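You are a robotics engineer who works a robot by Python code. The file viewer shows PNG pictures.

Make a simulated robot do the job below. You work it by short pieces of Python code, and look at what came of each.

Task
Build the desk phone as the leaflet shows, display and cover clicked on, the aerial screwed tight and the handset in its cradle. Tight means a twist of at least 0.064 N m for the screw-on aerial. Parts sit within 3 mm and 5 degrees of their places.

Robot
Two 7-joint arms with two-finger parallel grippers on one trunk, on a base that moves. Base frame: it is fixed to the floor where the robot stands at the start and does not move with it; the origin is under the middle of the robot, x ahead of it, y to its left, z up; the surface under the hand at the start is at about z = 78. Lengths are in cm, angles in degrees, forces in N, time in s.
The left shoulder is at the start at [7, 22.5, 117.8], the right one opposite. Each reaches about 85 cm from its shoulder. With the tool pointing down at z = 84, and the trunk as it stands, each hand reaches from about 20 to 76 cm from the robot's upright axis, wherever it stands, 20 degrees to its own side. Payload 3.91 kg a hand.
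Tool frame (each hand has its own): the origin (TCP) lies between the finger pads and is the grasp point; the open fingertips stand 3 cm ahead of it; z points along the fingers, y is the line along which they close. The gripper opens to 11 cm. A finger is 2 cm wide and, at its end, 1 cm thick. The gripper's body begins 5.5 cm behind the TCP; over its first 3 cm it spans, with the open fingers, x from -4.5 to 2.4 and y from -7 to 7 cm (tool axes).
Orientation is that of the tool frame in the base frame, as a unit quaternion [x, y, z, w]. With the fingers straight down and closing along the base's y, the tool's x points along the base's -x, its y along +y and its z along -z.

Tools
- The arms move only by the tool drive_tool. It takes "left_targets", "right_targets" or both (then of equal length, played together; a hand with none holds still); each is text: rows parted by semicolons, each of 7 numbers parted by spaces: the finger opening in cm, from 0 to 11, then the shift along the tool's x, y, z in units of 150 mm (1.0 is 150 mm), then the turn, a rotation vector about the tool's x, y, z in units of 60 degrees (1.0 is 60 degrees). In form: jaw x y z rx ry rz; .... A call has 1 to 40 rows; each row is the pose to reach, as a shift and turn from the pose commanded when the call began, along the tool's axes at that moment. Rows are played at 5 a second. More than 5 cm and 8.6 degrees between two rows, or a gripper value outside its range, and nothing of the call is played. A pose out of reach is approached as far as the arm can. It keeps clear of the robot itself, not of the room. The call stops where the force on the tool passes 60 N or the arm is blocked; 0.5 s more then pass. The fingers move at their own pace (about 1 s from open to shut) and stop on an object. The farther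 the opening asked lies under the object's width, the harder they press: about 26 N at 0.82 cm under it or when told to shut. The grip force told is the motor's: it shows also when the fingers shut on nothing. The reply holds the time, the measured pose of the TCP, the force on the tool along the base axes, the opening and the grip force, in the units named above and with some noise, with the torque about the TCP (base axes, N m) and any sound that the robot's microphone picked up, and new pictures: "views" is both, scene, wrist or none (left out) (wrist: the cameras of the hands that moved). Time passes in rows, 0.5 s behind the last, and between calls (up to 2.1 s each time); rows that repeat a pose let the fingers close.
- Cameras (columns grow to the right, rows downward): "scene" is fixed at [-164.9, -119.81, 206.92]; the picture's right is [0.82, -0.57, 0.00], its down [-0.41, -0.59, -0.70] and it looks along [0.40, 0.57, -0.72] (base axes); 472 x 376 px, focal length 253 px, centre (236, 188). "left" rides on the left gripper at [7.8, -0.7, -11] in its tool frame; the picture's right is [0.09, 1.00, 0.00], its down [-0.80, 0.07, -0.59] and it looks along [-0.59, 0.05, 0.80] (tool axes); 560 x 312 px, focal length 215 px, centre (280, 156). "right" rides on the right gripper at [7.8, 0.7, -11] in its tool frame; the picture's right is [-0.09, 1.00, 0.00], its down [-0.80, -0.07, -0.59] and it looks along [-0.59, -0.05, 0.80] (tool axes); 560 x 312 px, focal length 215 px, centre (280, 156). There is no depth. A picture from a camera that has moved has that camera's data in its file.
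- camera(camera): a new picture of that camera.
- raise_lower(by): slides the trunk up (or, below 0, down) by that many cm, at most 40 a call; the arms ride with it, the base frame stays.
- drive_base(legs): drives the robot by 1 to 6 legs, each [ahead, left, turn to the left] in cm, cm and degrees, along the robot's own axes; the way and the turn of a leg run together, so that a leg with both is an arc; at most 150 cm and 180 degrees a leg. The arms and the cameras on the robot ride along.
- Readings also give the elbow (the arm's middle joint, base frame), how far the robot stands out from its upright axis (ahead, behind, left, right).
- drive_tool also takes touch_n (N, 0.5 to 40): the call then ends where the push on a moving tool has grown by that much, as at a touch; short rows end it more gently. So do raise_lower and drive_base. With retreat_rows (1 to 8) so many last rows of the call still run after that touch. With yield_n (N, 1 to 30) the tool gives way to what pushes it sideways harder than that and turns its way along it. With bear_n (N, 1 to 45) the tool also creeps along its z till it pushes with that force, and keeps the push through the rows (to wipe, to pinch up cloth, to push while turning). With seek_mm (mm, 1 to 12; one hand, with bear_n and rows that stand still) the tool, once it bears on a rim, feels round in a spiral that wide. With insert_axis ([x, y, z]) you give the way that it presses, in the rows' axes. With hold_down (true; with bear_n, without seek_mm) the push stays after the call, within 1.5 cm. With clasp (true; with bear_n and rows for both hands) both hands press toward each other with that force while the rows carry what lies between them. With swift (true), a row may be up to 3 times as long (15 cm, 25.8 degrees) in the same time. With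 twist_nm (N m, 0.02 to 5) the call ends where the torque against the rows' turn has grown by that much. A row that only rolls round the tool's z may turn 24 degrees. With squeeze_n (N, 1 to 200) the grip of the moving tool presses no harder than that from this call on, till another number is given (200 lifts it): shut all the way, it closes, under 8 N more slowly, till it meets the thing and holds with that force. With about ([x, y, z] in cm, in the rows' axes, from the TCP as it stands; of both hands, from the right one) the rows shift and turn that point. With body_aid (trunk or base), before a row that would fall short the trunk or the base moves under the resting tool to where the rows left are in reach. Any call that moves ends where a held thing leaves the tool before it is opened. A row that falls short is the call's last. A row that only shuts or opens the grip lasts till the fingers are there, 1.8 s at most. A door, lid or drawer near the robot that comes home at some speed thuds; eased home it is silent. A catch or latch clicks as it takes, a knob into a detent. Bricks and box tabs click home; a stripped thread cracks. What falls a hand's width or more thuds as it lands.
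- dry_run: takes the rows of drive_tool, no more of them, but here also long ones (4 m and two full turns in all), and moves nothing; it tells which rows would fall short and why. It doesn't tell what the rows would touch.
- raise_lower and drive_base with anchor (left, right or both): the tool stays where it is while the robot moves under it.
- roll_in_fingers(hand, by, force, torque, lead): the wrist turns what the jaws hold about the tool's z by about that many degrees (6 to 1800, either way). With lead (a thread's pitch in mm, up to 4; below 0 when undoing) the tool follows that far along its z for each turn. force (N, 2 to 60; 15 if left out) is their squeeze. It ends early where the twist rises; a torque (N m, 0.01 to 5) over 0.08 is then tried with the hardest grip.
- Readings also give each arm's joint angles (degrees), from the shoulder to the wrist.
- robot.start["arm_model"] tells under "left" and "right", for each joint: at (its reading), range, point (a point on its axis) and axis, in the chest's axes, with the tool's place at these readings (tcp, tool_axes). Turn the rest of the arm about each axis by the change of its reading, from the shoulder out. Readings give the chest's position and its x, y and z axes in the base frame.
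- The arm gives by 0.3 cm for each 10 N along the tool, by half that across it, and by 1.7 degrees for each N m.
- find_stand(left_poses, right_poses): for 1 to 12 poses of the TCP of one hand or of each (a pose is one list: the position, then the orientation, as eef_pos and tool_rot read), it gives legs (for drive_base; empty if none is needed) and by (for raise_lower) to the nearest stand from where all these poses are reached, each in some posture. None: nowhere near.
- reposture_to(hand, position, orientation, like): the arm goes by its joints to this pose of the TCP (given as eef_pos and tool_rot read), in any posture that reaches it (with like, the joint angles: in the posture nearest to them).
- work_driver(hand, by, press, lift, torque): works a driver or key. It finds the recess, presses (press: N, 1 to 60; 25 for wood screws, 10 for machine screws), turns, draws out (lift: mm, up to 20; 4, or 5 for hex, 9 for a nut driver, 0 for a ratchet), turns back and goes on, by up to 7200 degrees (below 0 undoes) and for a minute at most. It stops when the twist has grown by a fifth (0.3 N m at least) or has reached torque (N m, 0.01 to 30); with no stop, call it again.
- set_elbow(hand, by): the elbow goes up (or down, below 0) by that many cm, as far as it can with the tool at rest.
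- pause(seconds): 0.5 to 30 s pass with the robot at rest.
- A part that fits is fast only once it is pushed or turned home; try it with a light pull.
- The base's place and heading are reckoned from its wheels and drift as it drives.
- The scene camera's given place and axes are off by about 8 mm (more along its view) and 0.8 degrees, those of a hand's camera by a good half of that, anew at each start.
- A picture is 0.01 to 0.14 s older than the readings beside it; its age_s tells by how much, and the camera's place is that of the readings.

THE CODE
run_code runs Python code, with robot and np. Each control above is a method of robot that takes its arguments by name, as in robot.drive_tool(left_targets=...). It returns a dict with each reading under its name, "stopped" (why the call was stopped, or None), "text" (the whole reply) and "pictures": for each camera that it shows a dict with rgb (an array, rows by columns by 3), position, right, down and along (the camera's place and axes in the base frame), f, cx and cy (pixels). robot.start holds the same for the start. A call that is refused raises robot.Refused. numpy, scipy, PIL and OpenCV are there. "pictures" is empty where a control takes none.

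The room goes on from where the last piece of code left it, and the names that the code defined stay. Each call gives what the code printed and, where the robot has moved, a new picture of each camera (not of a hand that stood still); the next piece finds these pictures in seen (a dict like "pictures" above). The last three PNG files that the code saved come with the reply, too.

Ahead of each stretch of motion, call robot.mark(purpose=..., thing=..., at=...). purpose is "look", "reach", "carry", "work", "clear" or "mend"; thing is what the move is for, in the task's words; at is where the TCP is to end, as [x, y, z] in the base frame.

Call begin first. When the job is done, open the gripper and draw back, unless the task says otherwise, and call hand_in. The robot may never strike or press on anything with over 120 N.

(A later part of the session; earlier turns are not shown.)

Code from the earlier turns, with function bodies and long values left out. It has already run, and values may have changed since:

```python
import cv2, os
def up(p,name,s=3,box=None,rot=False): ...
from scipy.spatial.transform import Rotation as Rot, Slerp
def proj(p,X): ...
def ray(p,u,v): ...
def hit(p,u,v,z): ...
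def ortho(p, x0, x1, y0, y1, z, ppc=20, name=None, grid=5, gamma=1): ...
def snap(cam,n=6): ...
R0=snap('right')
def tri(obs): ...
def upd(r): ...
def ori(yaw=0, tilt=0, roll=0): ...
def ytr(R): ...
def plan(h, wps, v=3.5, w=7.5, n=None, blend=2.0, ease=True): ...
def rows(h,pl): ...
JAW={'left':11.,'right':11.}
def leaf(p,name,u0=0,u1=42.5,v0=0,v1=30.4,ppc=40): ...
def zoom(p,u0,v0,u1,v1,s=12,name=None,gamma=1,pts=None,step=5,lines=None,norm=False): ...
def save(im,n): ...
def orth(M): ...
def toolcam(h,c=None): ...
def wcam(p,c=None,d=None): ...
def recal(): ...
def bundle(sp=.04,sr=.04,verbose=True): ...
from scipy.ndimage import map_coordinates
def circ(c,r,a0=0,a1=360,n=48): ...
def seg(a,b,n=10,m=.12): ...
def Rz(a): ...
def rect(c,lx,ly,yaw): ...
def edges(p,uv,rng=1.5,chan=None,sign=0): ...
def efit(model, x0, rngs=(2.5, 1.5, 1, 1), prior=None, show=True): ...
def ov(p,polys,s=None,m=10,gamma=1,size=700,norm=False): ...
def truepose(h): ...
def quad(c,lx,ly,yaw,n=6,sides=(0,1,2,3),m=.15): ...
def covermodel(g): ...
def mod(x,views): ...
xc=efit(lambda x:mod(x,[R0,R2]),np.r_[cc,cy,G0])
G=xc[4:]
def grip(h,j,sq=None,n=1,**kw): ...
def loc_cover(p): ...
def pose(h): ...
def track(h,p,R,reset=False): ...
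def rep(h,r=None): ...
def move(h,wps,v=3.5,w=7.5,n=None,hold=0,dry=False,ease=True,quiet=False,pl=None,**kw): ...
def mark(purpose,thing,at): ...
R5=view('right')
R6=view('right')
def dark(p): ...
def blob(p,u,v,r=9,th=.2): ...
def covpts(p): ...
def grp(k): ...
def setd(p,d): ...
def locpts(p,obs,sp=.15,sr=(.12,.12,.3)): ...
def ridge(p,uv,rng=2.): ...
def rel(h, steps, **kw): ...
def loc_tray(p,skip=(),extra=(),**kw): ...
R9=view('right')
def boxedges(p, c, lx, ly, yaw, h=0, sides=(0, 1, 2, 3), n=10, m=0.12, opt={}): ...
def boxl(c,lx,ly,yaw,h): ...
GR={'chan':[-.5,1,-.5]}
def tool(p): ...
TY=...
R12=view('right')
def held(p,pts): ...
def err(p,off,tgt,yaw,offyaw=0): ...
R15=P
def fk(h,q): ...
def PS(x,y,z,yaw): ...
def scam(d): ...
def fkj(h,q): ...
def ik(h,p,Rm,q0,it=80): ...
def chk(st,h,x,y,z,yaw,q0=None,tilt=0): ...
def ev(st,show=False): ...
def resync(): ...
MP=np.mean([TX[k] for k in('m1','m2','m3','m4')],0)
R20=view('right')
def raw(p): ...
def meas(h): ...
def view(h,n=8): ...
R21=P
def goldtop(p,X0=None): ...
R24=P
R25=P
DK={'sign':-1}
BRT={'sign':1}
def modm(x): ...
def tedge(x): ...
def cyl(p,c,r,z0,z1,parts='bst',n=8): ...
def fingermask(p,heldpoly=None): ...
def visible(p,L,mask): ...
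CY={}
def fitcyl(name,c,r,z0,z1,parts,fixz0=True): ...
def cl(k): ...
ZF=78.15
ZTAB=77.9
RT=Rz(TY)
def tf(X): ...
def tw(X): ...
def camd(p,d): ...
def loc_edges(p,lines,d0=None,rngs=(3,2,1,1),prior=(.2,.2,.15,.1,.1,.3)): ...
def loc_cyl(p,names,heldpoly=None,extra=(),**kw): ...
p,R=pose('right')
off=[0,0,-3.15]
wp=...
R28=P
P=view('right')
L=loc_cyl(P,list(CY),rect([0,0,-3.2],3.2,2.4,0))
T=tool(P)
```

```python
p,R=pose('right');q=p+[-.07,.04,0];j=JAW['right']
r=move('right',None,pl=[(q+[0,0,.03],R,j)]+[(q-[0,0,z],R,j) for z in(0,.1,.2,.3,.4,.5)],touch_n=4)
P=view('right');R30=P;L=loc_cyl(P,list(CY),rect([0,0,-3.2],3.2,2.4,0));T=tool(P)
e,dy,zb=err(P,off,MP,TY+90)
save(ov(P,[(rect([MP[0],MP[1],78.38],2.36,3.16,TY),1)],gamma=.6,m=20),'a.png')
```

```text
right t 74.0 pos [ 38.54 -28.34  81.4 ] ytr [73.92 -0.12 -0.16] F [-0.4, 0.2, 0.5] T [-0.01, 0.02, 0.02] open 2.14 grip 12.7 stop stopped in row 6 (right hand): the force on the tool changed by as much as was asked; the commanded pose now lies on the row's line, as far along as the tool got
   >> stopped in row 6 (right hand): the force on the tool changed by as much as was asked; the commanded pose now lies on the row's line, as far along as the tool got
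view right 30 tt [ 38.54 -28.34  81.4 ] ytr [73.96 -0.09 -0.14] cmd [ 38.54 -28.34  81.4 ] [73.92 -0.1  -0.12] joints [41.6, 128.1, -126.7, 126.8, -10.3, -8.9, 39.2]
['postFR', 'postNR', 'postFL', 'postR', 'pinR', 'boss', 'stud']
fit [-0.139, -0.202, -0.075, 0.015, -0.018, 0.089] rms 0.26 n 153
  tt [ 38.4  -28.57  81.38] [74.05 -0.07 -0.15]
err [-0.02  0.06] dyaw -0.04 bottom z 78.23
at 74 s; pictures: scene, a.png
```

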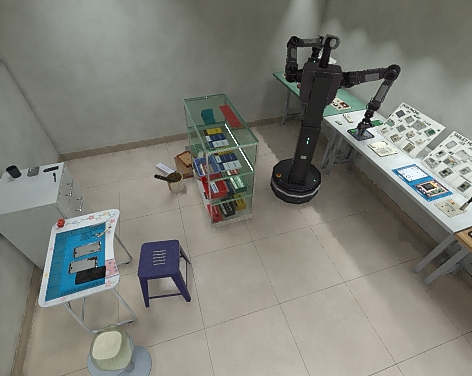

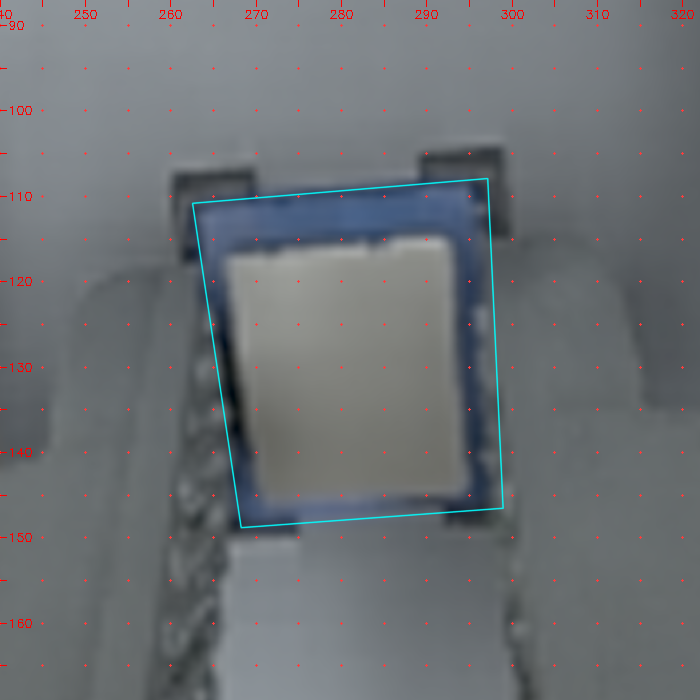

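```python
mark('clear','radio module',[38.5,-28.4,84])
grip('right',2.8)
p,R=pose('right')
wp=[(p+[0,0,2.2],None,None),([43,-27.5,88],ori(60),4.5),([68.5,-22.8,89],ori(-16),10.2)]
move('right',wp+[([70.3,-23.4,81],ori(-16),10.2)],dry=True)
mark('reach','circuit board',[70.3,-23.4,81.1])
r=move('right',wp)
P=view('right');R31=P
up(P,'a.png',3,rot=True)
save(np.vstack([zoom(R28,0,205,120,275,12),zoom(R20,15,180,155,245,1440/140+1e-6)[:,:1440]]),'b.png')
```

```text
right t 75.0 pos [ 38.55 -28.29  81.39] ytr [73.93 -0.14 -0.05] F [0.1, -0.1, 0.0] T [-0.01, -0.02, -0.01] open 2.82 grip 0.0 stop None
   >> left_mean force: [0.09, 0.04, 0.04] | right_mean force: [-0.03, -0.13, 0.3]
17 every row is in reach
right t 79.3 pos [ 68.42 -22.89  88.98] ytr [-15.89   0.07   0.29] F [0.0, 0.8, 0.4] T [0.02, 0.03, -0.01] open 10.32 grip 0.2 stop None
view right 31 tt [ 68.42 -22.89  88.98] ytr [-15.91   0.07   0.23] cmd [ 68.46 -22.85  88.99] [-15.96   0.02   0.1 ] joints [48.0, 106.4, -77.4, 91.1, -61.1, 10.4, 138.3]
at 79 s; pictures: scene, right, a.png, b.png
```

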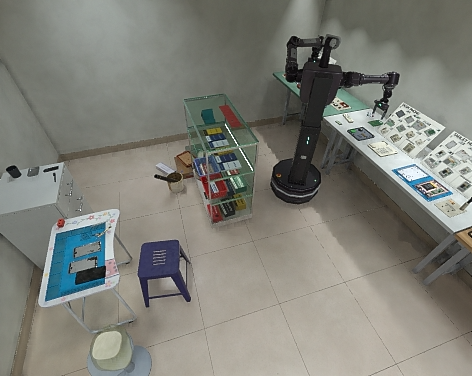

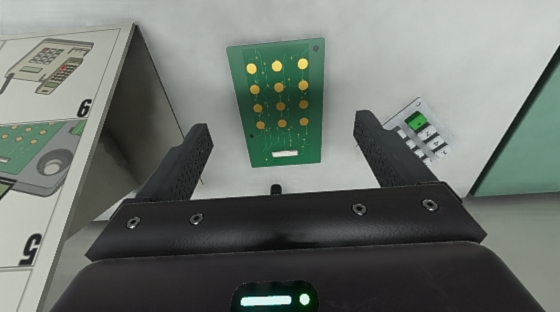

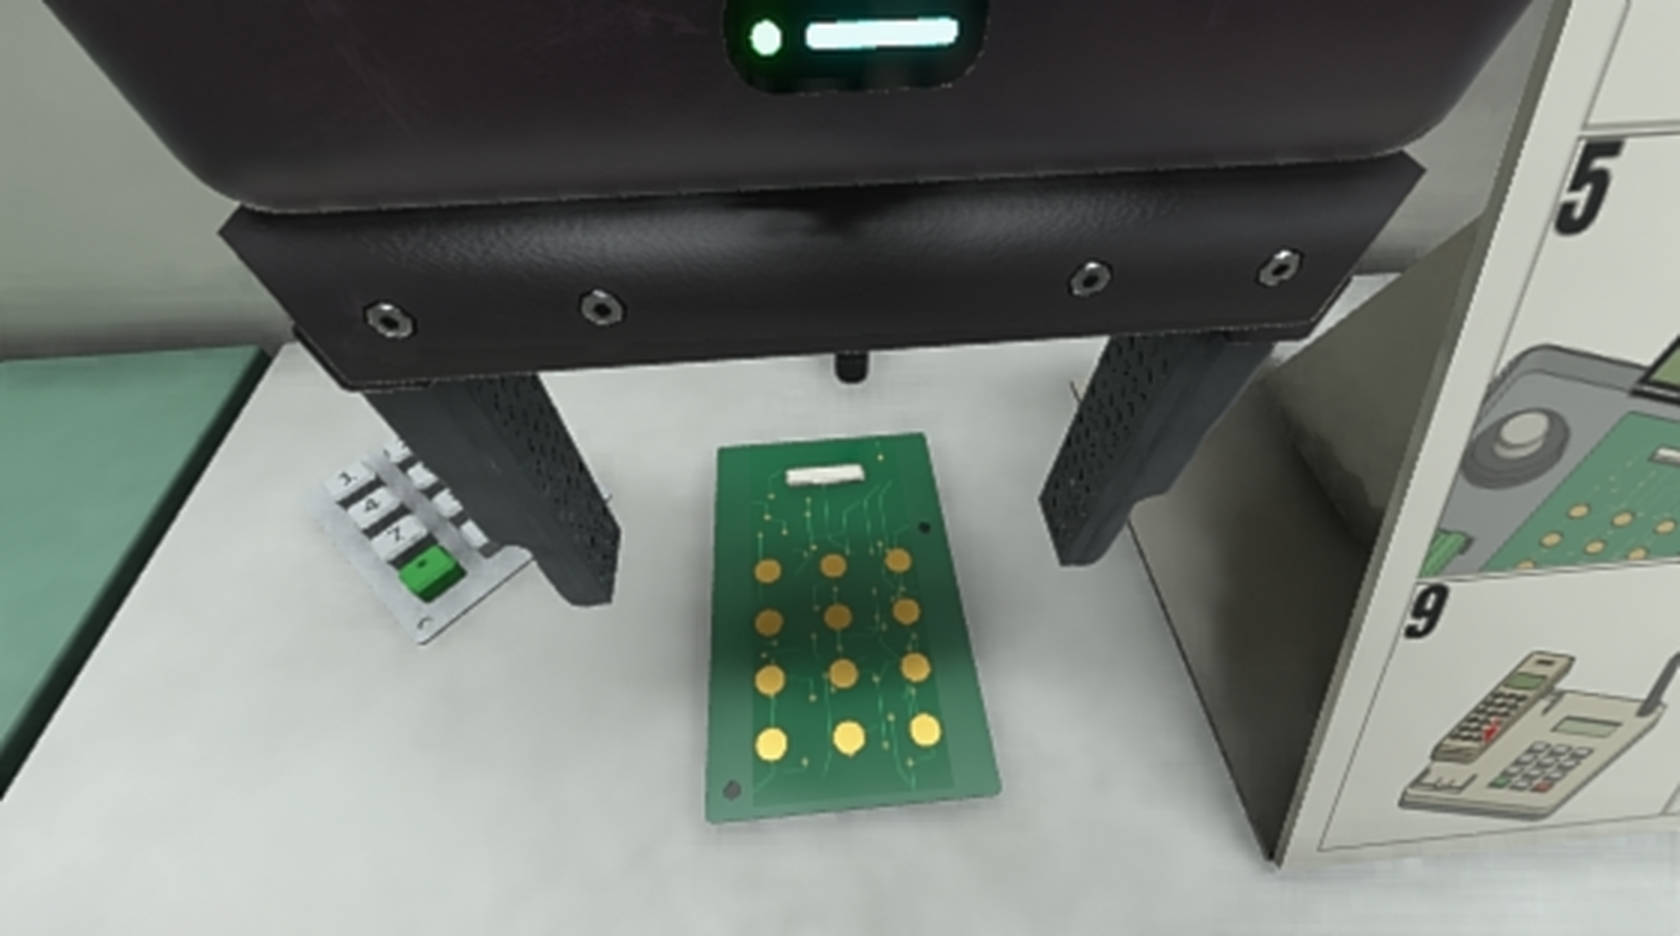

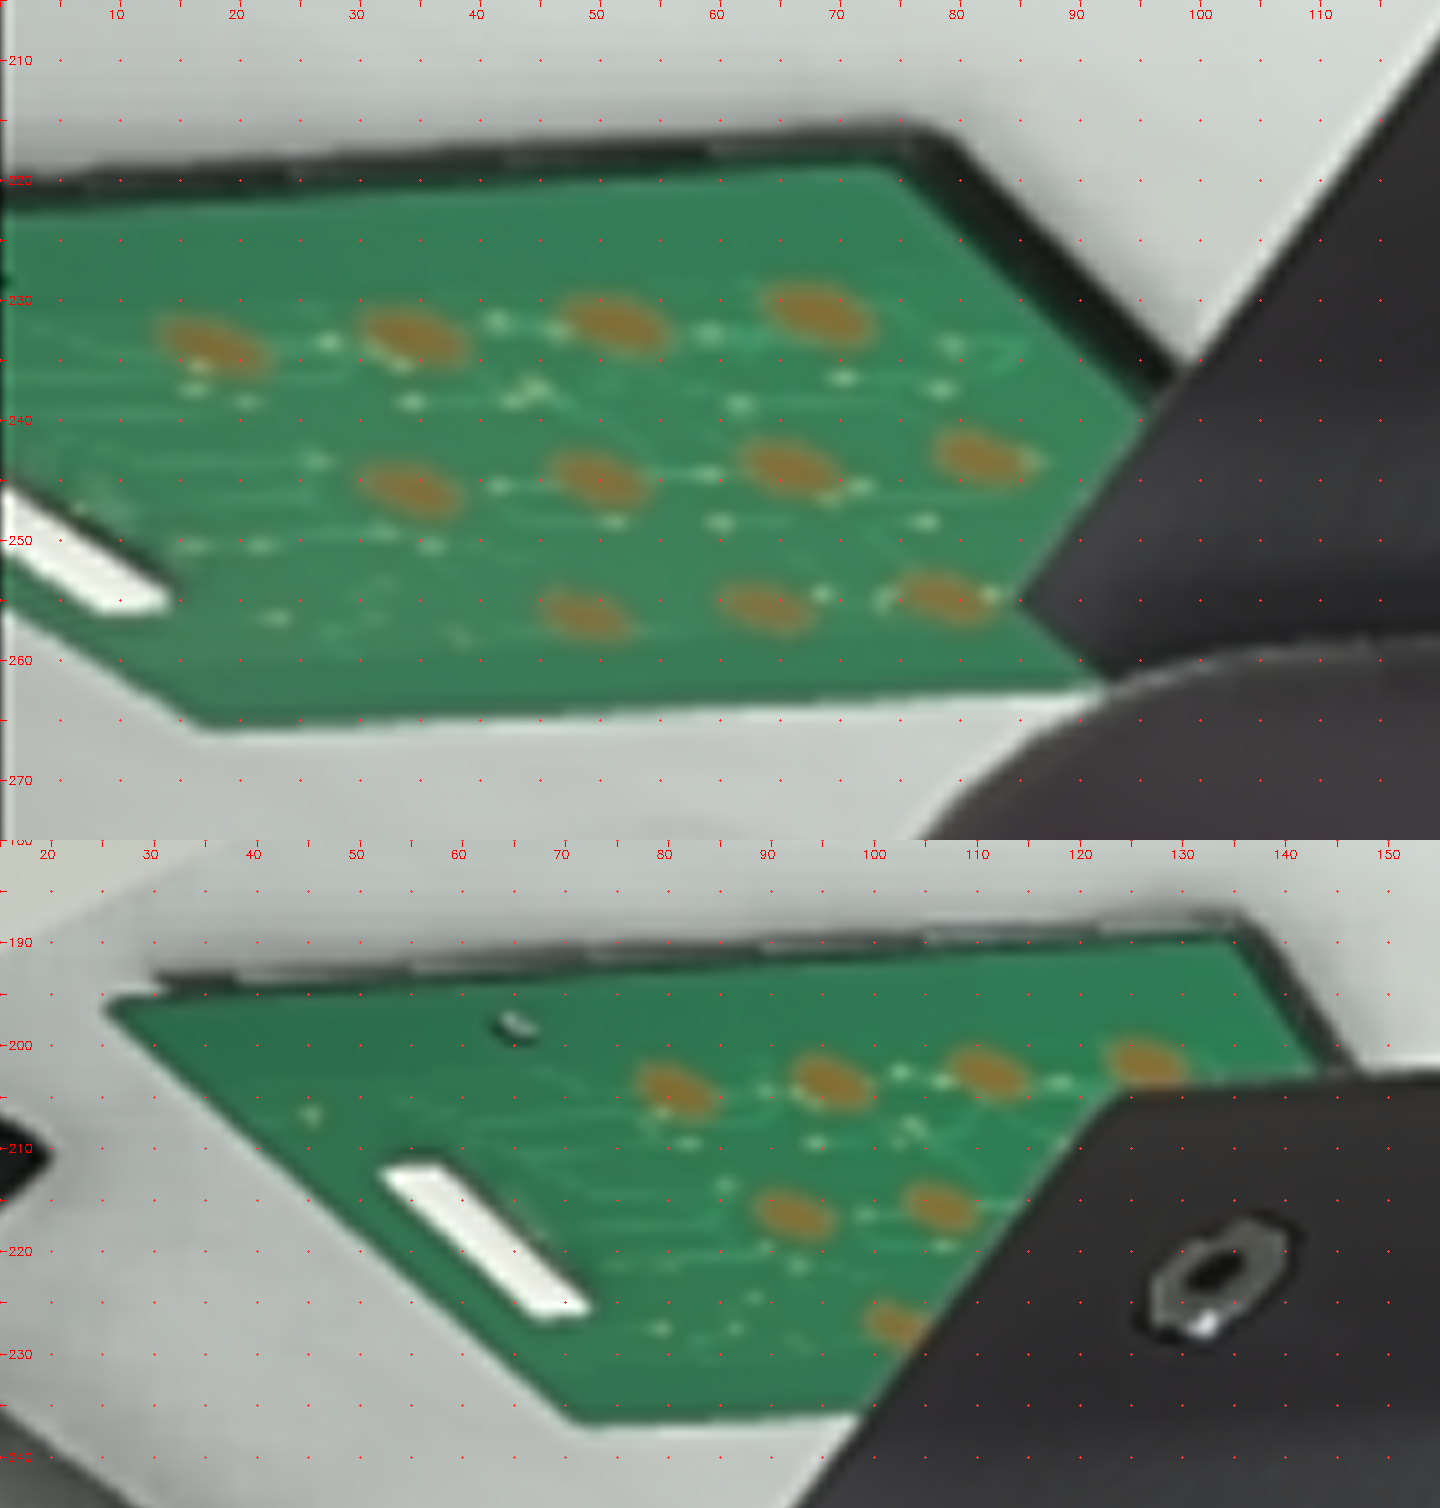

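```python
RD={'chan':[.9,-.1,-.4]}
def P6(x): 
    M=Rot.from_euler('ZYX',list(x[3:6])+[0]*(6-len(x[:6])),degrees=True).as_matrix();c=np.array(x[:3]);return lambda L:np.asarray(L)@M.T+c
def pads(r=.45): return [circ([(i-1.5)*2,(j-1)*2.4,0],r,n=13) for i in range(4) for j in range(3)]
c=hit(R31,560-840/3,312-645/3,78.45)
xb=efit(lambda x:[(R31,P6(x[:4])(l),RD) for l in pads(x[4])],[*c,-16,.45],rngs=(3,2,1,1))
efit(lambda x:[(R31,P6(x[:6])(l),RD) for l in pads(x[6])],[*xb[:4],0,0,.45],rngs=(1,1))
B=P6(xb[:4])
def inb(p,u,v,x,dz=0): return Rz(-x[3]).apply(hit(p,u,v,x[2]+dz)-x[:3])
for nm,(u,v) in dict(NL=(707,823),NR=(1001,795),FL=(717,448),FR=(924,432),h1=(732,790),h2=(924,527),con=(825,473)).items():print(nm,inb(R31,560-u/3,312-v/3,xb))
h1=inb(R31,560-732/3,312-790/3,xb);h2=inb(R31,560-924/3,312-527/3,xb)
H1=efit(lambda x:[(R31,B(circ([x[0],x[1],0],x[2],n=20)),GR)],[*h1[:2],.26],rngs=(1.2,1))
H2=efit(lambda x:[(R31,B(circ([x[0],x[1],0],x[2],n=20)),GR)],[*h2[:2],.26],rngs=(1.2,1))
OUT=efit(lambda x:[(R31,B(l),GR) for l in quad([x[0],x[1],0],x[2],x[3],0,14)],[1.9,0,13.9,8.5])
for p in(R28,R20):
    m=fingermask(p);ls=[l for l in pads() if visible(p,B(l),m)]
    efit(lambda x:[(p,P6([x[0],x[1],xb[2],xb[3]])(l),RD) for l in ls],xb[:2],rngs=(3,2,1,1))
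save(ov(R31,[B(l) for l in pads(xb[4])]+[B(circ([*H[:2],0],H[2])) for H in(H1,H2)]+[B(rect([*OUT[:2],0],OUT[2],OUT[3],0))],size=1300,m=4),'a.png')
```

```text
fit [68.906, -23.135, 78.488, -16.153, 0.465] rms 0.1 n 156
fit [68.901, -23.133, 78.502, -16.166, 0.166, -0.047, 0.464] rms 0.1 n 156
NL [-4.99  4.32  0.  ]
NR [-5.02 -4.32  0.  ]
FL [8.92 4.4  0.  ]
FR [ 8.99 -4.35  0.  ]
h1 [-4.18  3.61  0.  ]
h2 [ 4.33 -3.58  0.  ]
con [ 7.22 -0.    0.  ]
fit [-4.205, 3.591, 0.213] rms 0.06 n 20
fit [4.279, -3.598, 0.207] rms 0.06 n 20
fit [1.942, 0.003, 13.886, 8.713] rms 0.1 n 56
fit [68.787, -23.217] rms 0.24 n 114
fit [68.706, -23.174] rms 0.23 n 38
at 79 s; pictures: a.png
```

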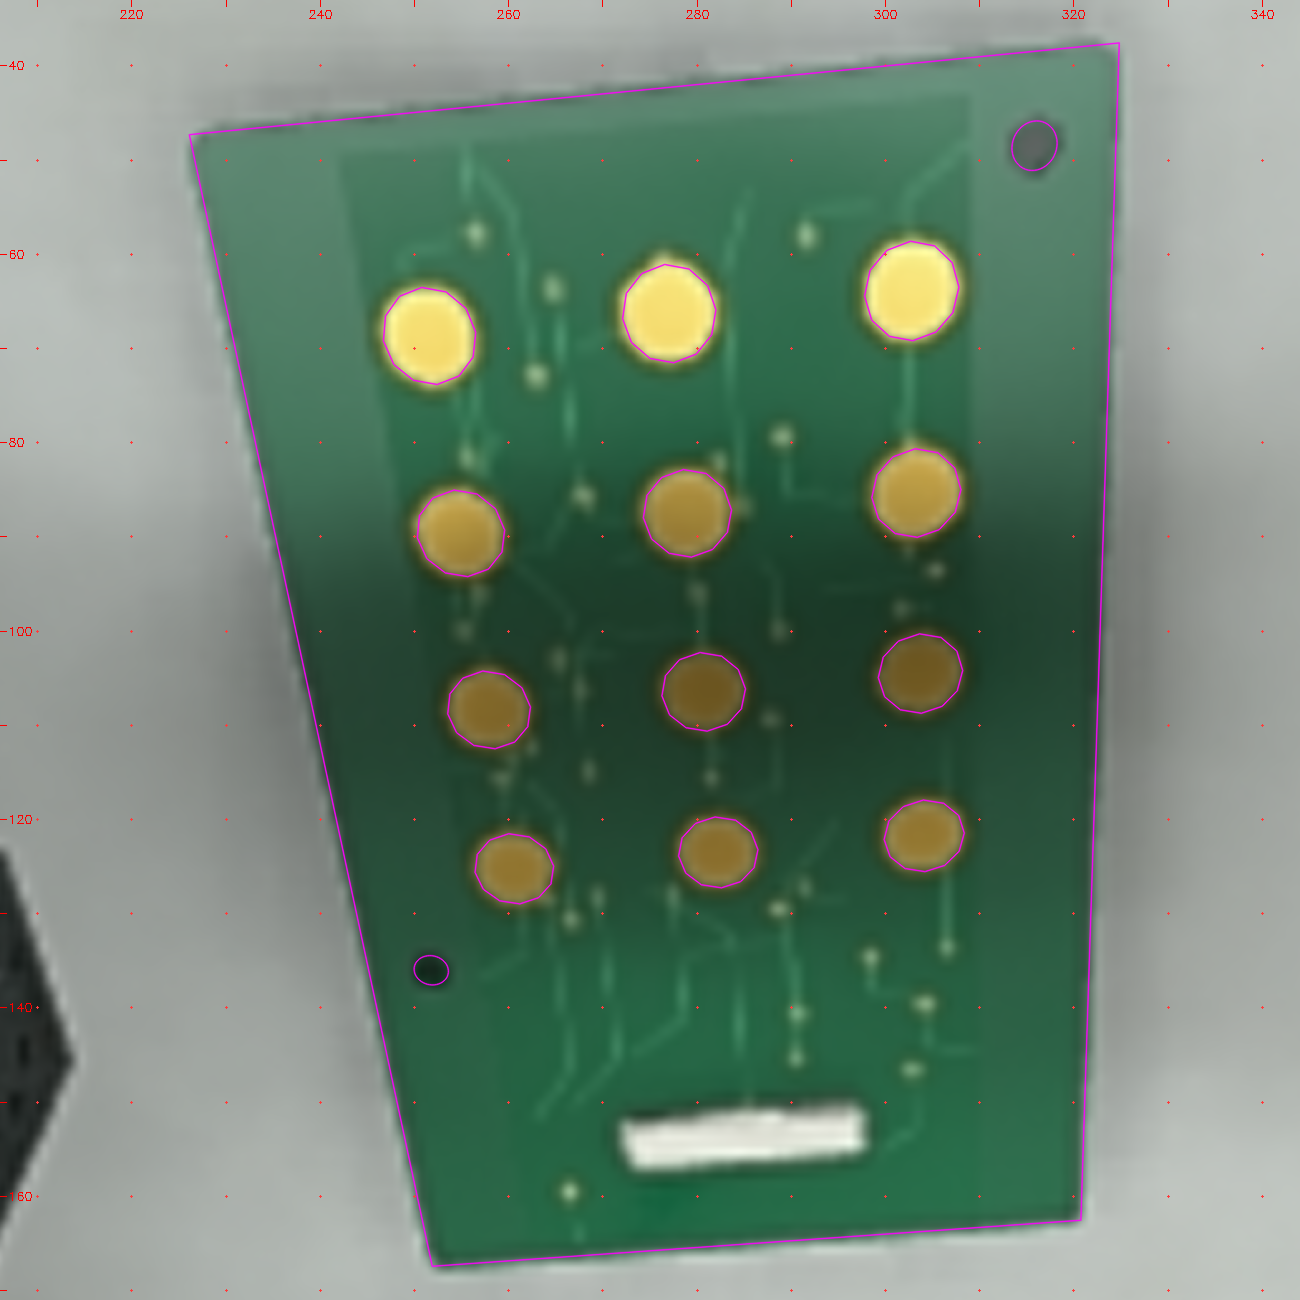

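```python
def wl(side,off,z,a=-6,b=6,n=16):
    # side: 0 far,1 right,2 near,3 left ; off: outward from the inner face
    if side==0: return tw(seg([W[0]+off,b,z],[W[0]+off,a,z],n,0))
    if side==1: return tw(seg([b,W[1]-off,z],[a,W[1]-off,z],n,0))
    if side==2: return tw(seg([W[2]-off,a,z],[W[2]-off,b,z],n,0))
    return tw(seg([a,W[3]+off,z],[b,W[3]+off,z],n,0))
W=np.array([8.70,-8.06,-8.45,7.88])
IN=[(R5,0,2,6.5),(R5,3,-5,6),(R6,1,-2,1),(R6,1,4,6),(R6,0,-5,0),(R20,2,-6,5),(R20,0,-4,1),(R25,1,-2,1),(R12,0,1,6),(R12,3,2,7),(R28,0,-4,3),(R9,1,-3,5),(R15,0,-5,0)]
def m_(x):
    W[:]=x;return [(p,wl(s,0,ZF,a,b),BRT) for p,s,a,b in IN]
W[:]=efit(m_,W.copy())
import matplotlib;matplotlib.use('Agg');import matplotlib.pyplot as plt
fig,ax=plt.subplots(2,1,figsize=(13,10))
zs=np.arange(77.9,79.9,.02)
for p,s,a,b in IN:
    g=np.asarray(p['rgb']).mean(-1);ax[0].plot(zs,[map_coordinates(g,(proj(p,wl(s,0,z,a,b,60))-.5)[:,::-1].T,order=1).mean() for z in zs],label='%d-%d'%(p['id'],s))
ax[0].legend();ax[0].grid()
os_=np.arange(-.3,1.3,.01)
for p,s,a,b in[(R20,1,-6,6),(R28,1,-6,6),(R25,2,-2,5),(R25,3,-6,-2),(R6,3,-2,3),(R12,2,-2,3),(R5,2,-6,-2),(R15,1,-5,5)]:
    g=np.asarray(p['rgb']).mean(-1);d=tf(p['position']);lat=[d[0]-W[0],W[1]-d[1],W[2]-d[0],d[1]-W[3]][s]
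    ax[1].plot(os_,[map_coordinates(g,(proj(p,wl(s,o,79.2,a,b,60))-.5)[:,::-1].T,order=1).mean() for o in os_],label='%d-%d tan %.2f'%(p['id'],s,lat/(d[2]-79.2)))
ax[1].legend();ax[1].grid();plt.savefig('a.png');plt.close()
```

```text
fit [8.64, -8.284, -8.458, 7.822] rms 0.15 n 207
Traceback (most recent call last):
  File "code54", line 13, in <module>
    import matplotlib;matplotlib.use('Agg');import matplotlib.pyplot as plt
    ^^^^^^^^^^^^^^^^^
ModuleNotFoundError: No module named 'matplotlib'
at 79 s; pictures: none, as the robot has not moved
```

```python
def plot(xs,curves,w=1400,h=520,step=.1):
    im=np.full((h,w,3),255,np.uint8);X=lambda x:(np.asarray(x)-xs[0])/(xs[-1]-xs[0])*(w-200)+10
    for x in np.arange(np.ceil(xs[0]/step)*step,xs[-1],step):
        cv2.line(im,(int(X(x)),0),(int(X(x)),h-20),(220,220,220));cv2.putText(im,'%.1f'%x,(int(X(x))-14,h-5),0,.4,(0,0,0))
    for i,(n,y) in enumerate(curves):
        col=tuple(int(a) for a in cv2.cvtColor(np.uint8([[[i*180//len(curves),255,220 if i%2 else 140]]]),cv2.COLOR_HSV2RGB)[0,0])
        cv2.polylines(im,[np.stack([X(xs),h-20-np.array(y)*(h-30)/255],-1).astype(np.int32)],False,col,1,cv2.LINE_AA);cv2.putText(im,n,(w-185,20+18*i),0,.5,col)
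    return im
def prof(p,f,ts): 
    g=np.asarray(p['rgb']).mean(-1);return [map_coordinates(g,(proj(p,f(t))-.5)[:,::-1].T,order=1).mean() for t in ts]
zs=np.arange(77.7,79.9,.02)
a1=plot(zs,[('%d-%d'%(p['id'],s),prof(p,lambda z:wl(s,0,z,a,b,60),zs)) for p,s,a,b in IN])
os_=np.arange(-.4,1.5,.01);cs=[]
for p,s,a,b in[(R20,1,-6,6),(R28,1,-6,6),(R25,2,-2,5),(R25,3,-6,-2),(R6,3,-2,3),(R12,2,-2,3),(R5,2,-6,-2),(R15,1,-5,5)]:
    d=tf(p['position']);lat=[d[0]-W[0],W[1]-d[1],W[2]-d[0],d[1]-W[3]][s]
    cs.append(('%d-%d tan %.2f'%(p['id'],s,lat/(d[2]-79.2)),prof(p,lambda o:wl(s,o,79.2,a,b,60),os_)))
save(np.vstack([a1,plot(os_,cs)]),'a.png')
```

```text
at 79 s; pictures: a.png
```

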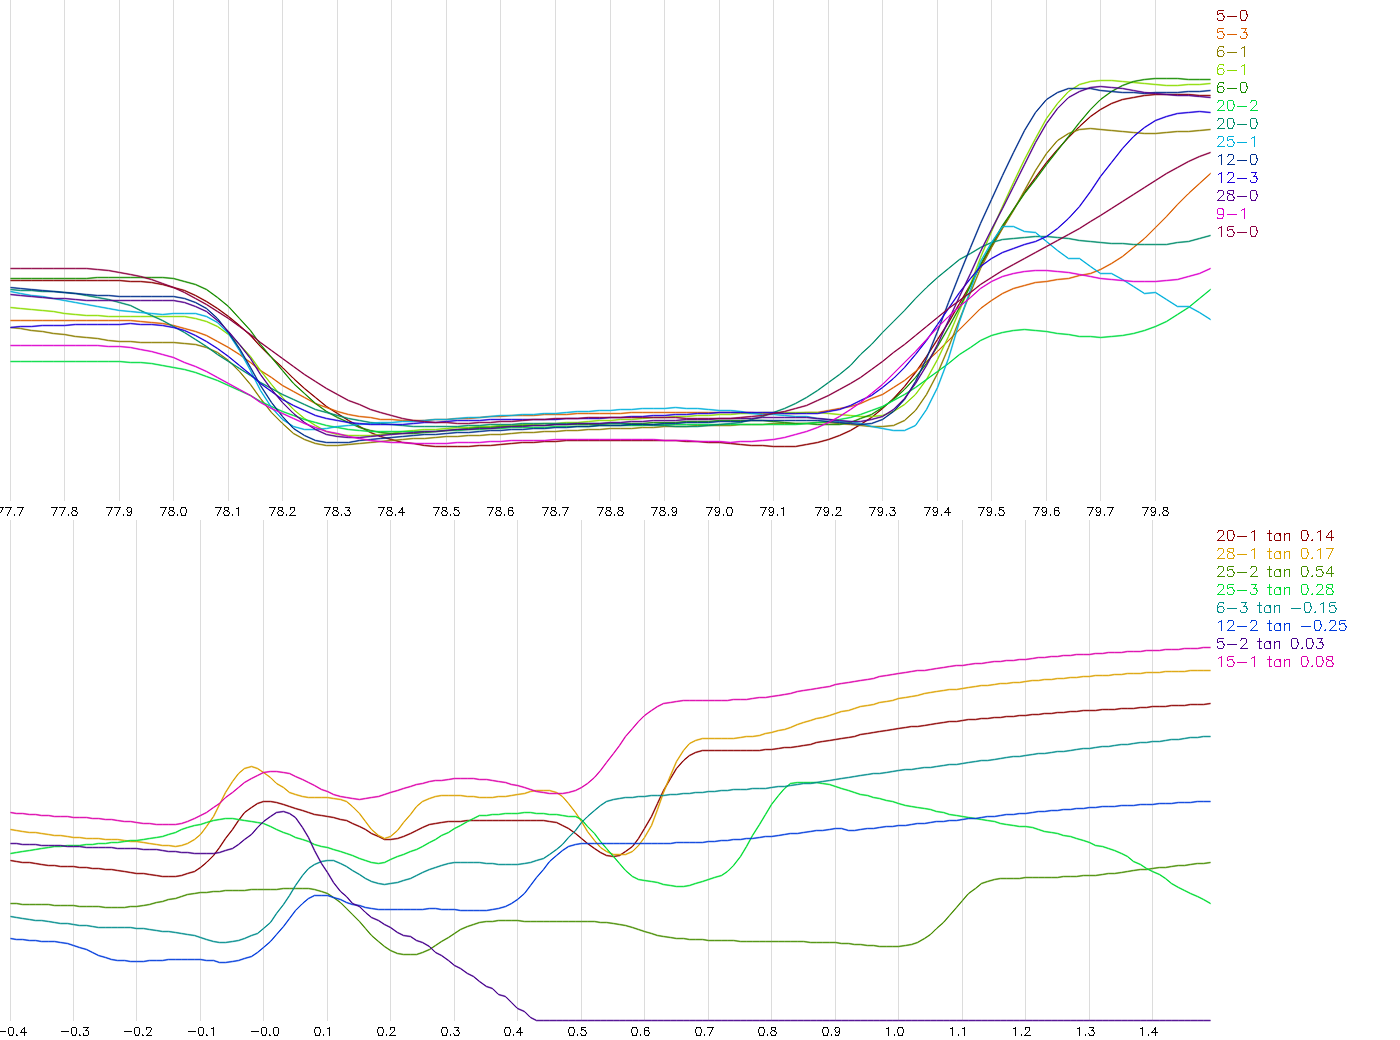

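```python
vs=[]
for p in(R28,R20,R0,R24,R12,R21):
    m=fingermask(p);vs+=[(p,l) for l in pads() if visible(p,B(l),m)]
xr=efit(lambda x:[(p,P6(x[:4])(l*x[4]),RD) for p,l in vs],[68.75,-23.2,78.5,-16.1,1],rngs=(2,1.5,1,1))
g=B([1.95,0,0]);print(g)
r=move('right',[([g[0],g[1],84],ori(xb[3]),9.8),([g[0],g[1],82.3],None,None)],v=2)
P=view('right');R32=P
def fitboard(p,x0,six=False,mask=None,sc=1.,**kw):
    m=fingermask(p) if mask is None else mask;ls=[l*sc for l in pads(.465) if visible(p,P6(x0)(l*sc),m)]
    return efit(lambda x:[(p,P6(x)(l),RD) for l in ls],list(x0)+[0,0]*(six and len(x0)==4),rngs=(4,3,2,1,1))
x2=fitboard(P,xb[:4]);fitboard(P,x2,True);print(P6(x2)([1.95,0,0])-P['tt'])
save(ov(P,[P6(x2)(l) for l in pads(.465)]+[P6(x2)(rect([*OUT[:2],0],OUT[2],OUT[3],0))],size=1000,m=4),'a.png')
```

```text
fit [68.974, -23.082, 78.402, -16.612, 1.013] rms 0.33 n 355
[ 70.78 -23.68  78.49]
right t 80.9 pos [ 70.76 -23.75  82.29] ytr [-16.4    0.1    0.19] F [0.0, 0.7, 0.4] T [0.02, -0.01, 0.01] open 9.72 grip 0.1 stop None
view right 32 tt [ 70.76 -23.75  82.29] ytr [-16.36   0.11   0.14] cmd [ 70.77 -23.7   82.3 ] [-16.22   0.02   0.05] joints [43.8, 96.3, -81.7, 78.4, -53.3, 11.5, 136.3]
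fit [68.95, -23.093, 78.523, -16.169] rms 0.12 n 154
fit [68.95, -23.093, 78.523, -16.162, -0.007, 0.034] rms 0.12 n 154
[ 0.07  0.12 -3.76]
at 81 s; pictures: scene, right, a.png
```

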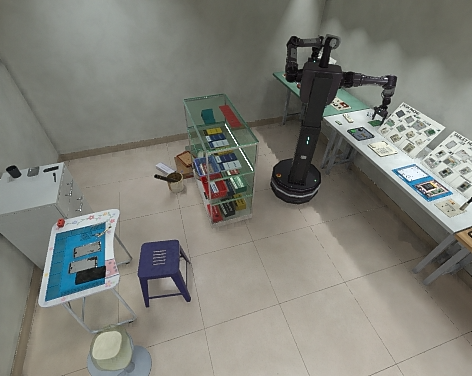

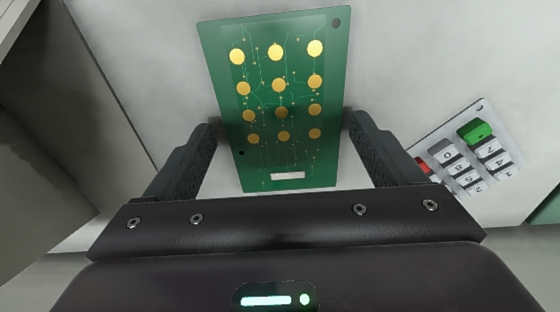

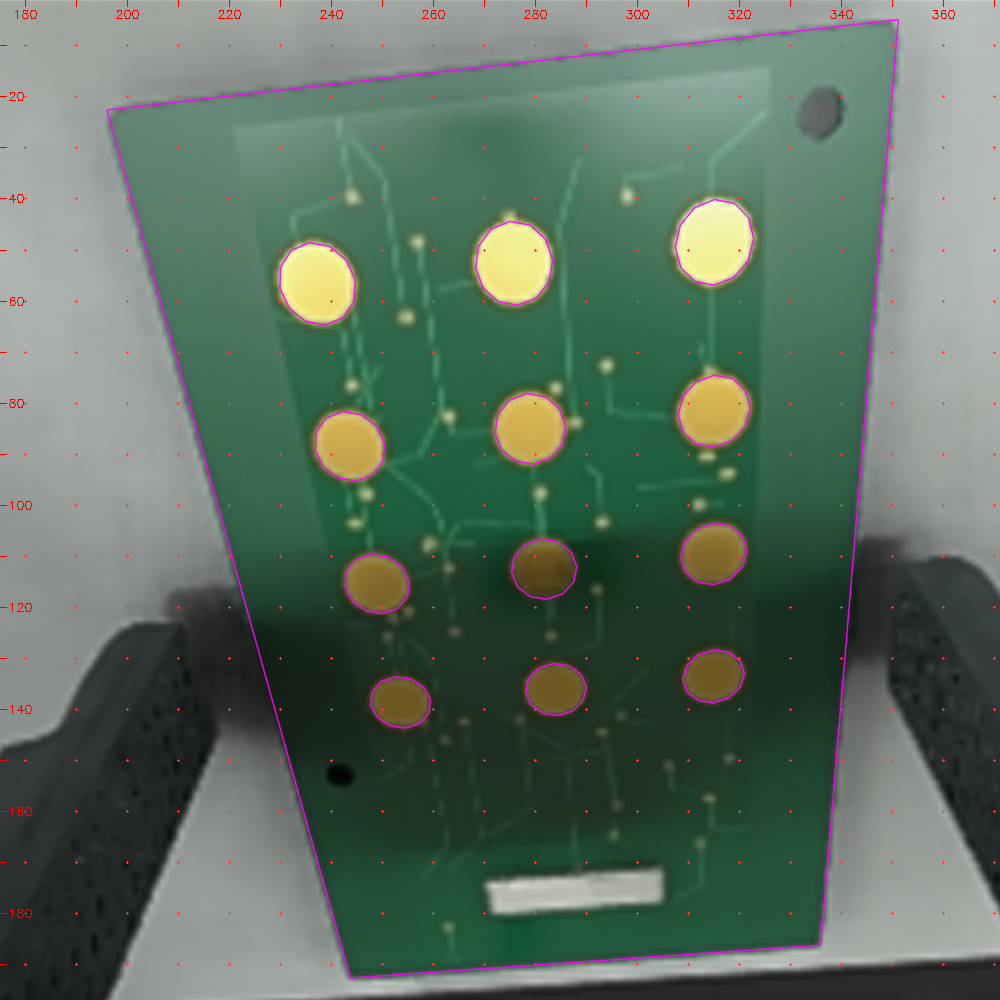

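```python
r=rel('right',[(.05,.09,-1.13,.15)],v=.35,touch_n=4)
P=view('right');x2=fitboard(P,x2);print(P6(x2)([1.95,0,0])-P['tt'])
grip('right',0,18)
P=view('right');R34=P;T=tool(P)
hb=fitboard(T,[-1.95,0,-2.65,0],True,mask=fingermask(P))
save(ov(T,[P6(hb)(l) for l in pads(.465)]+[P6(hb)(rect([*OUT[:2],0],OUT[2],OUT[3],0))],size=1000,m=4,gamma=.7),'a.png')
```

```text
right t 82.1 pos [ 70.78 -23.68  81.21] ytr [-15.9   -0.16   0.09] F [-1.5, -0.3, 0.3] T [-0.01, 0.0, 0.01] open 9.72 grip 0.0 stop None
view right 33 tt [ 70.78 -23.68  81.21] ytr [-15.82  -0.19   0.08] cmd [ 70.81 -23.63  81.18] [-16.03  -0.01   0.06] joints [43.2, 94.9, -82.2, 77.1, -52.1, 11.6, 136.0]
fit [68.911, -23.107, 78.486, -16.121] rms 0.12 n 155
[ 0.    0.04 -2.72]
right t 83.6 pos [ 70.61 -23.75  81.13] ytr [-15.96  -0.3    0.09] F [-0.2, 0.1, 0.5] T [0.0, -0.03, 0.03] open 8.71 grip 15.1 stop None
   >> left_mean force: [0.06, -0.07, 0.07] | right_mean force: [-0.11, -0.24, 0.54]
view right 34 tt [ 70.61 -23.75  81.13] ytr [-15.95  -0.37   0.11] cmd [ 70.81 -23.63  81.18] [-16.03  -0.01   0.06] joints [43.2, 94.7, -82.2, 76.9, -52.3, 11.7, 135.9]
fit [-1.86, 0.007, -2.688, -0.237, -0.183, -0.16] rms 0.1 n 155
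at 84 s; pictures: scene, right, a.png
```

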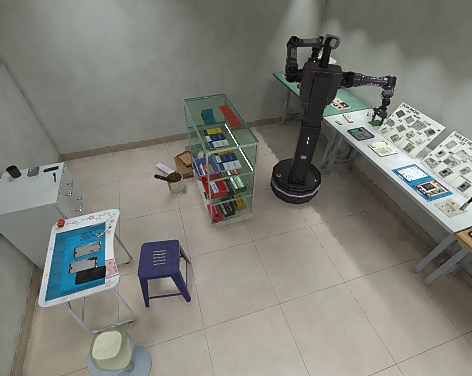

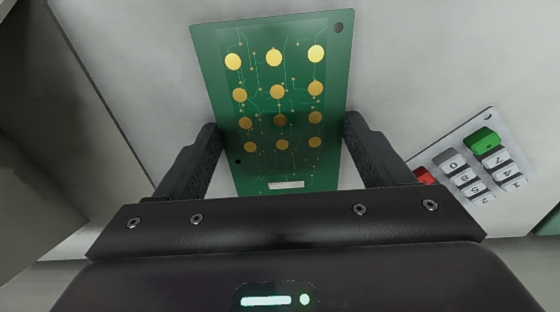

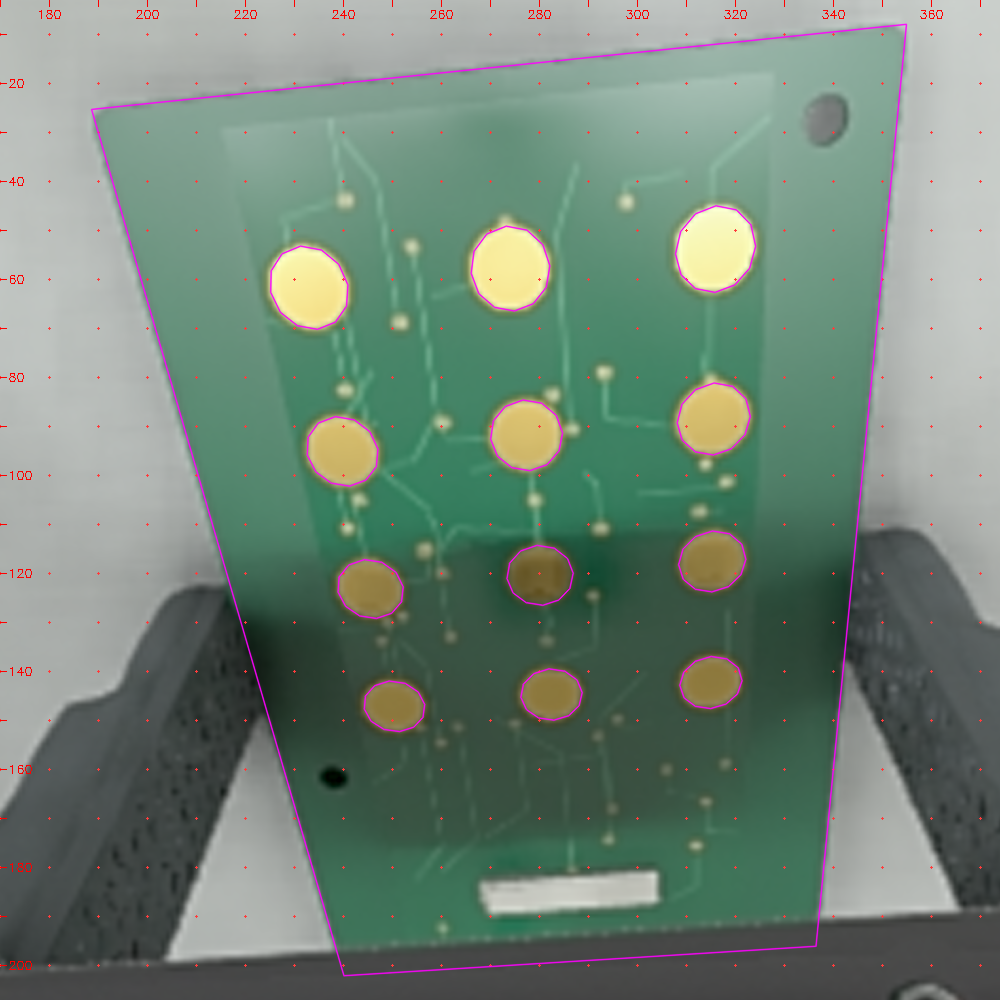

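```python
SCB=1.007
pN=np.array([*CY['pinN'][:2],0]);pR=np.array([*CY['pinR'][:2],0])
BO=(pN+pR)/2-RT.apply([(H1[0]+H2[0])/2,(H1[1]+H2[1])/2,0]);print(BO,tf(BO))
tg=BO+RT.apply([1.82,0,0])
mark('carry','circuit board',[tg[0],tg[1],82.2])
r=rel('right',[(-.3,.1,2.5)],v=1.0)
P=view('right',3);hb=fitboard(tool(P),hb,mask=fingermask(P),sc=SCB)
if abs(hb[2]+2.78)<.2 and abs(hb[4])<2:
    r=move('right',[([65,-24,86.5],None,None),([tg[0]+2,tg[1]+.4,86.5],ori(TY+.2),None),([tg[0]+.05,tg[1]+.1,86],None,None),([tg[0]+.05,tg[1]+.1,84],None,None)],v=2.4)
    P=view('right');R36=P;hb=fitboard(tool(P),hb,mask=fingermask(P),sc=SCB)
    zoom(P,150,0,480,200,5,'a.png',gamma=.7)
```

```text
[ 38.78 -28.62   0.  ] [-2.51 -2.93  0.  ]
right t 84.7 pos [ 70.36 -23.56  83.73] ytr [-15.89  -0.34   0.  ] F [0.0, -0.5, -0.1] T [-0.02, 0.0, 0.01] open 8.71 grip 15.7 stop None
view right 35 tt [ 70.36 -23.56  83.73] ytr [-15.92  -0.35   0.05] cmd [ 70.48 -23.54  83.69] [-16.01  -0.07   0.05] joints [44.3, 98.1, -80.0, 80.6, -55.7, 11.3, 136.0]
fit [-1.819, 0.003, -2.782, -0.232, -0.197, -0.154] rms 0.11 n 155
right t 88.9 pos [ 40.55 -28.82  84.  ] ytr [-15.96   0.05  -0.17] F [0.1, 0.3, 0.0] T [0.01, -0.02, -0.03] open 8.71 grip 14.9 stop None
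view right 36 tt [ 40.55 -28.82  84.  ] ytr [-15.95   0.09  -0.23] cmd [ 40.57 -28.99  84.  ] [-15.82   0.01  -0.03] joints [43.9, 134.6, -120.6, 127.8, -19.6, -5.2, 129.0]
fit [-1.821, 0.005, -2.78, -0.251, -0.266, -0.236] rms 0.13 n 145
at 89 s; pictures: scene, right, a.png
```

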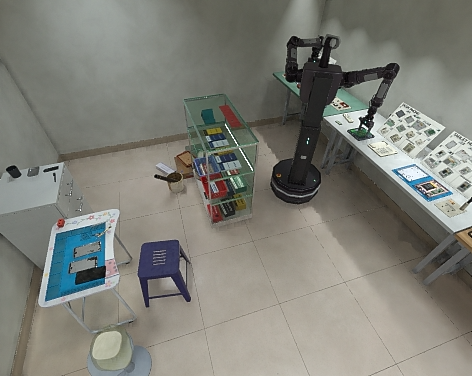

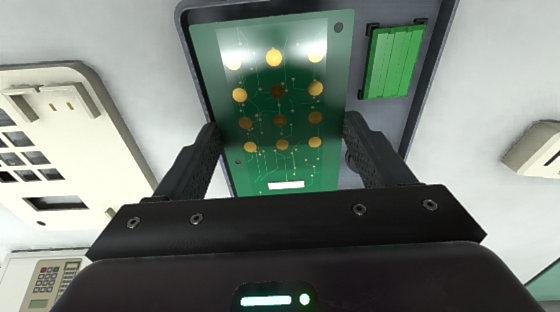

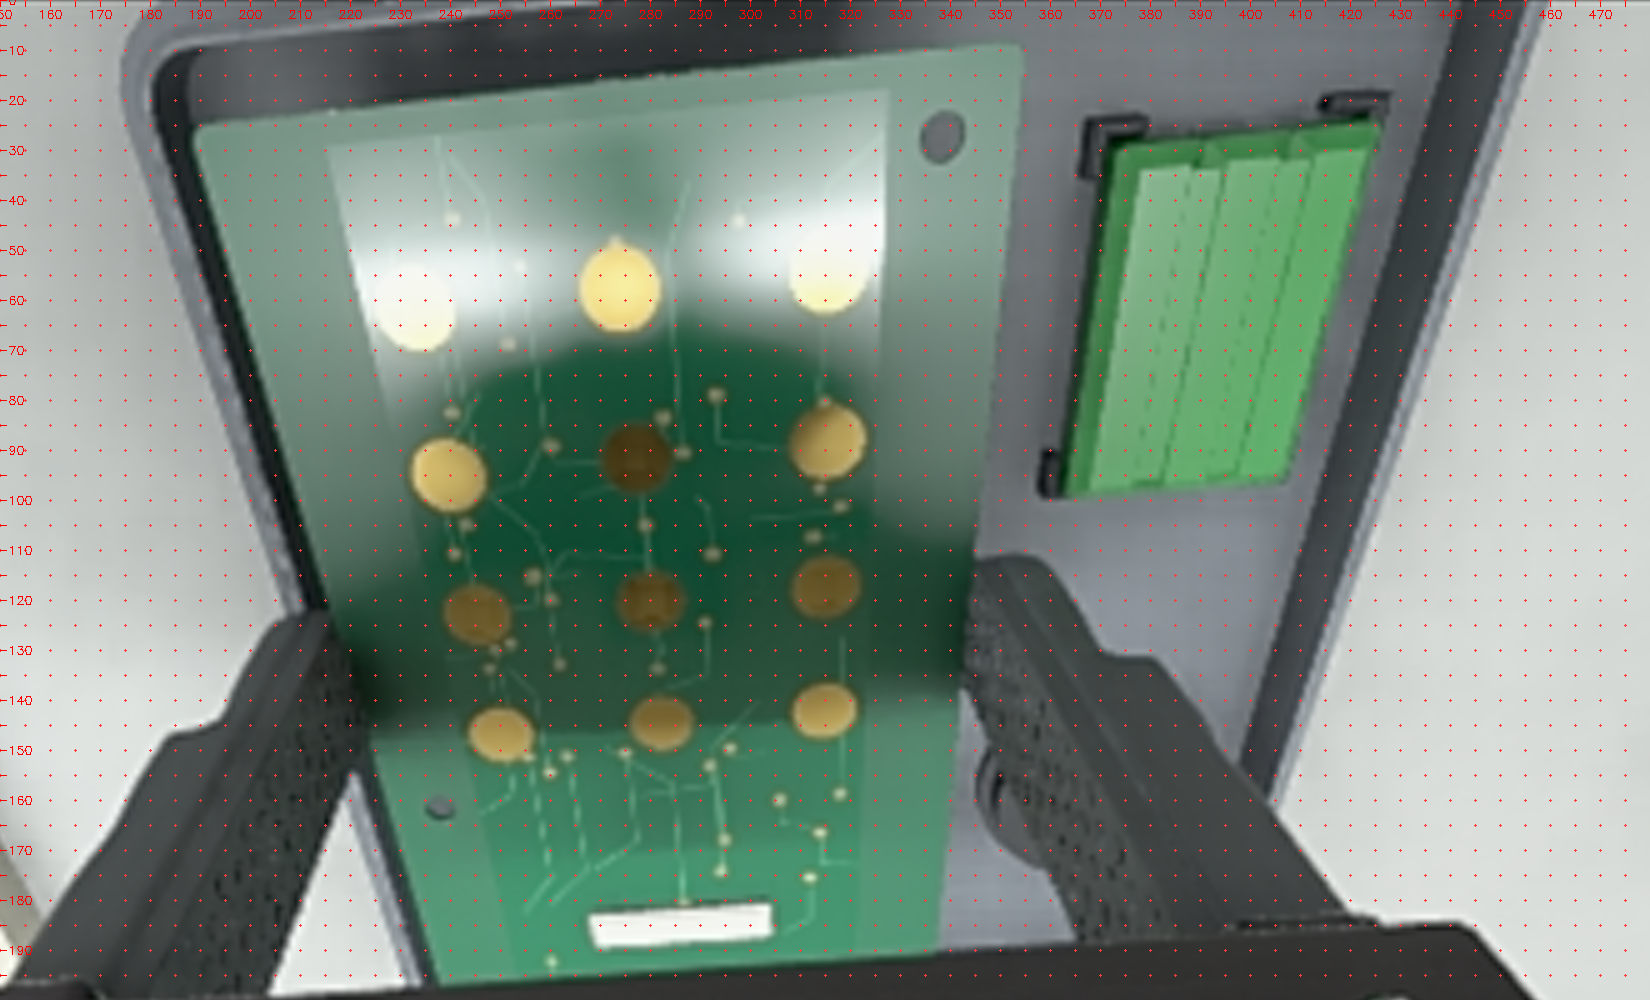

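```python
XC=efit(lambda x:[(p,P6(x)(l)) for p in(R5,R0) for l in covermodel(G)[:-1]],xc[:4],rngs=(1,1))
ZL=79.39
def boardpoly(hb): return P6(hb)(rect([1.95,0,0],14.1,8.9,0))
def loc_wall(p,heldpoly,cover=True,**kw):
    m=fingermask(p,heldpoly);L=[];d=tf(p['position']);lat=[d[0]-W[0],W[1]-d[1],W[2]-d[0],d[1]-W[3]]
    for s in range(4):
        for a in np.arange(-7,7,2.):
            if s==1 and a>3: continue
            ls=[]
            if lat[s]<-3: ls+=[(wl(s,0,ZF,a,a+1.7,6),BRT),(wl(s,0,ZL,a,a+1.7,6),DK)]
            elif lat[s]<.3: ls+=[(wl(s,0,ZL,a,a+1.7,6),DK)]
            L+=[l for l in ls if visible(p,l[0],m)]
    if cover: L+=[(P6(XC)(l),{}) for l in covermodel(G)[:-1] if visible(p,P6(XC)(l),m)]
    loc_edges(p,L,**kw);return [l[0] for l in L]
T=tool(R34);hb0=fitboard(T,hb,mask=fingermask(R34),sc=SCB)
for q in(R32,R34):
    xq=fitboard(q,xb[:4],True,sc=SCB)
    H1=efit(lambda x:[(q,P6(xq)(circ([x[0],x[1],0],x[2],n=20)))],H1*SCB,rngs=(1.2,1))
    H2=efit(lambda x:[(q,P6(xq)(circ([x[0],x[1],0],x[2],n=20)))],H2*SCB,rngs=(1.2,1))
def holeerr(p,hs):
    hw=held(p,hs);e=np.array([pN[:2],pR[:2]])-hw[:,:2]
    a=lambda v:np.degrees(np.arctan2(v[1],v[0]));dy=a(pR-pN)-a(hw[1]-hw[0])
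    mid=hw.mean(0)-p['tt'];sh=e.mean(0)-(Rz(dy).apply(mid)-mid)[:2]
    print('hole errs',e.round(3).tolist(),'z',hw[:,2],'shift',sh,'dyaw',round(dy,2));return sh,dy,hw[:,2].mean()
HS=P6(hb0)([[*H1[:2],0],[*H2[:2],0]])
loc_wall(R36,boardpoly(hb),cover=False);holeerr(R36,HS)
L=loc_wall(R36,boardpoly(hb));sh,dy,z=holeerr(R36,HS)
zoom(R36,0,0,480,240,3.5,'a.png',lines=[proj(R36,l) for l in L],step=20,gamma=.7)
```

```text
fit [34.661, -52.926, 79.167, -17.335] rms 0.15 n 464
fit [-1.82, 0.003, -2.781, -0.237, -0.184, -0.161] rms 0.1 n 155
fit [68.988, -23.107, 78.422, -16.163, -0.012, 0.029] rms 0.12 n 154
fit [-4.232, 3.618, 0.258] rms 0.15 n 20
fit [4.314, -3.625, 0.211] rms 0.04 n 20
fit [68.841, -23.233, 78.366, -16.184, 0.186, -0.053] rms 0.11 n 155
fit [-4.228, 3.619, 0.254] rms 0.23 n 19
fit [4.315, -3.619, 0.217] rms 0.05 n 20
fit [0.018, -0.115, 0.001, 0.016, -0.003, 0.16] rms 0.16 n 66
  tt [ 40.53 -28.93  84.  ] [-15.79   0.09  -0.21]
hole errs [[-0.002, -0.181], [-0.017, -0.18]] z [81.17 81.26] shift [-0.01 -0.18] dyaw -0.06
fit [-0.038, -0.118, -0.02, 0.176, -0.035, 0.232] rms 0.21 n 202
  tt [ 40.47 -28.94  83.98] [-15.72   0.08  -0.05]
hole errs [[0.059, -0.18], [0.033, -0.187]] z [81.16 81.23] shift [ 0.04 -0.19] dyaw -0.13
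at 89 s; pictures: a.png
```

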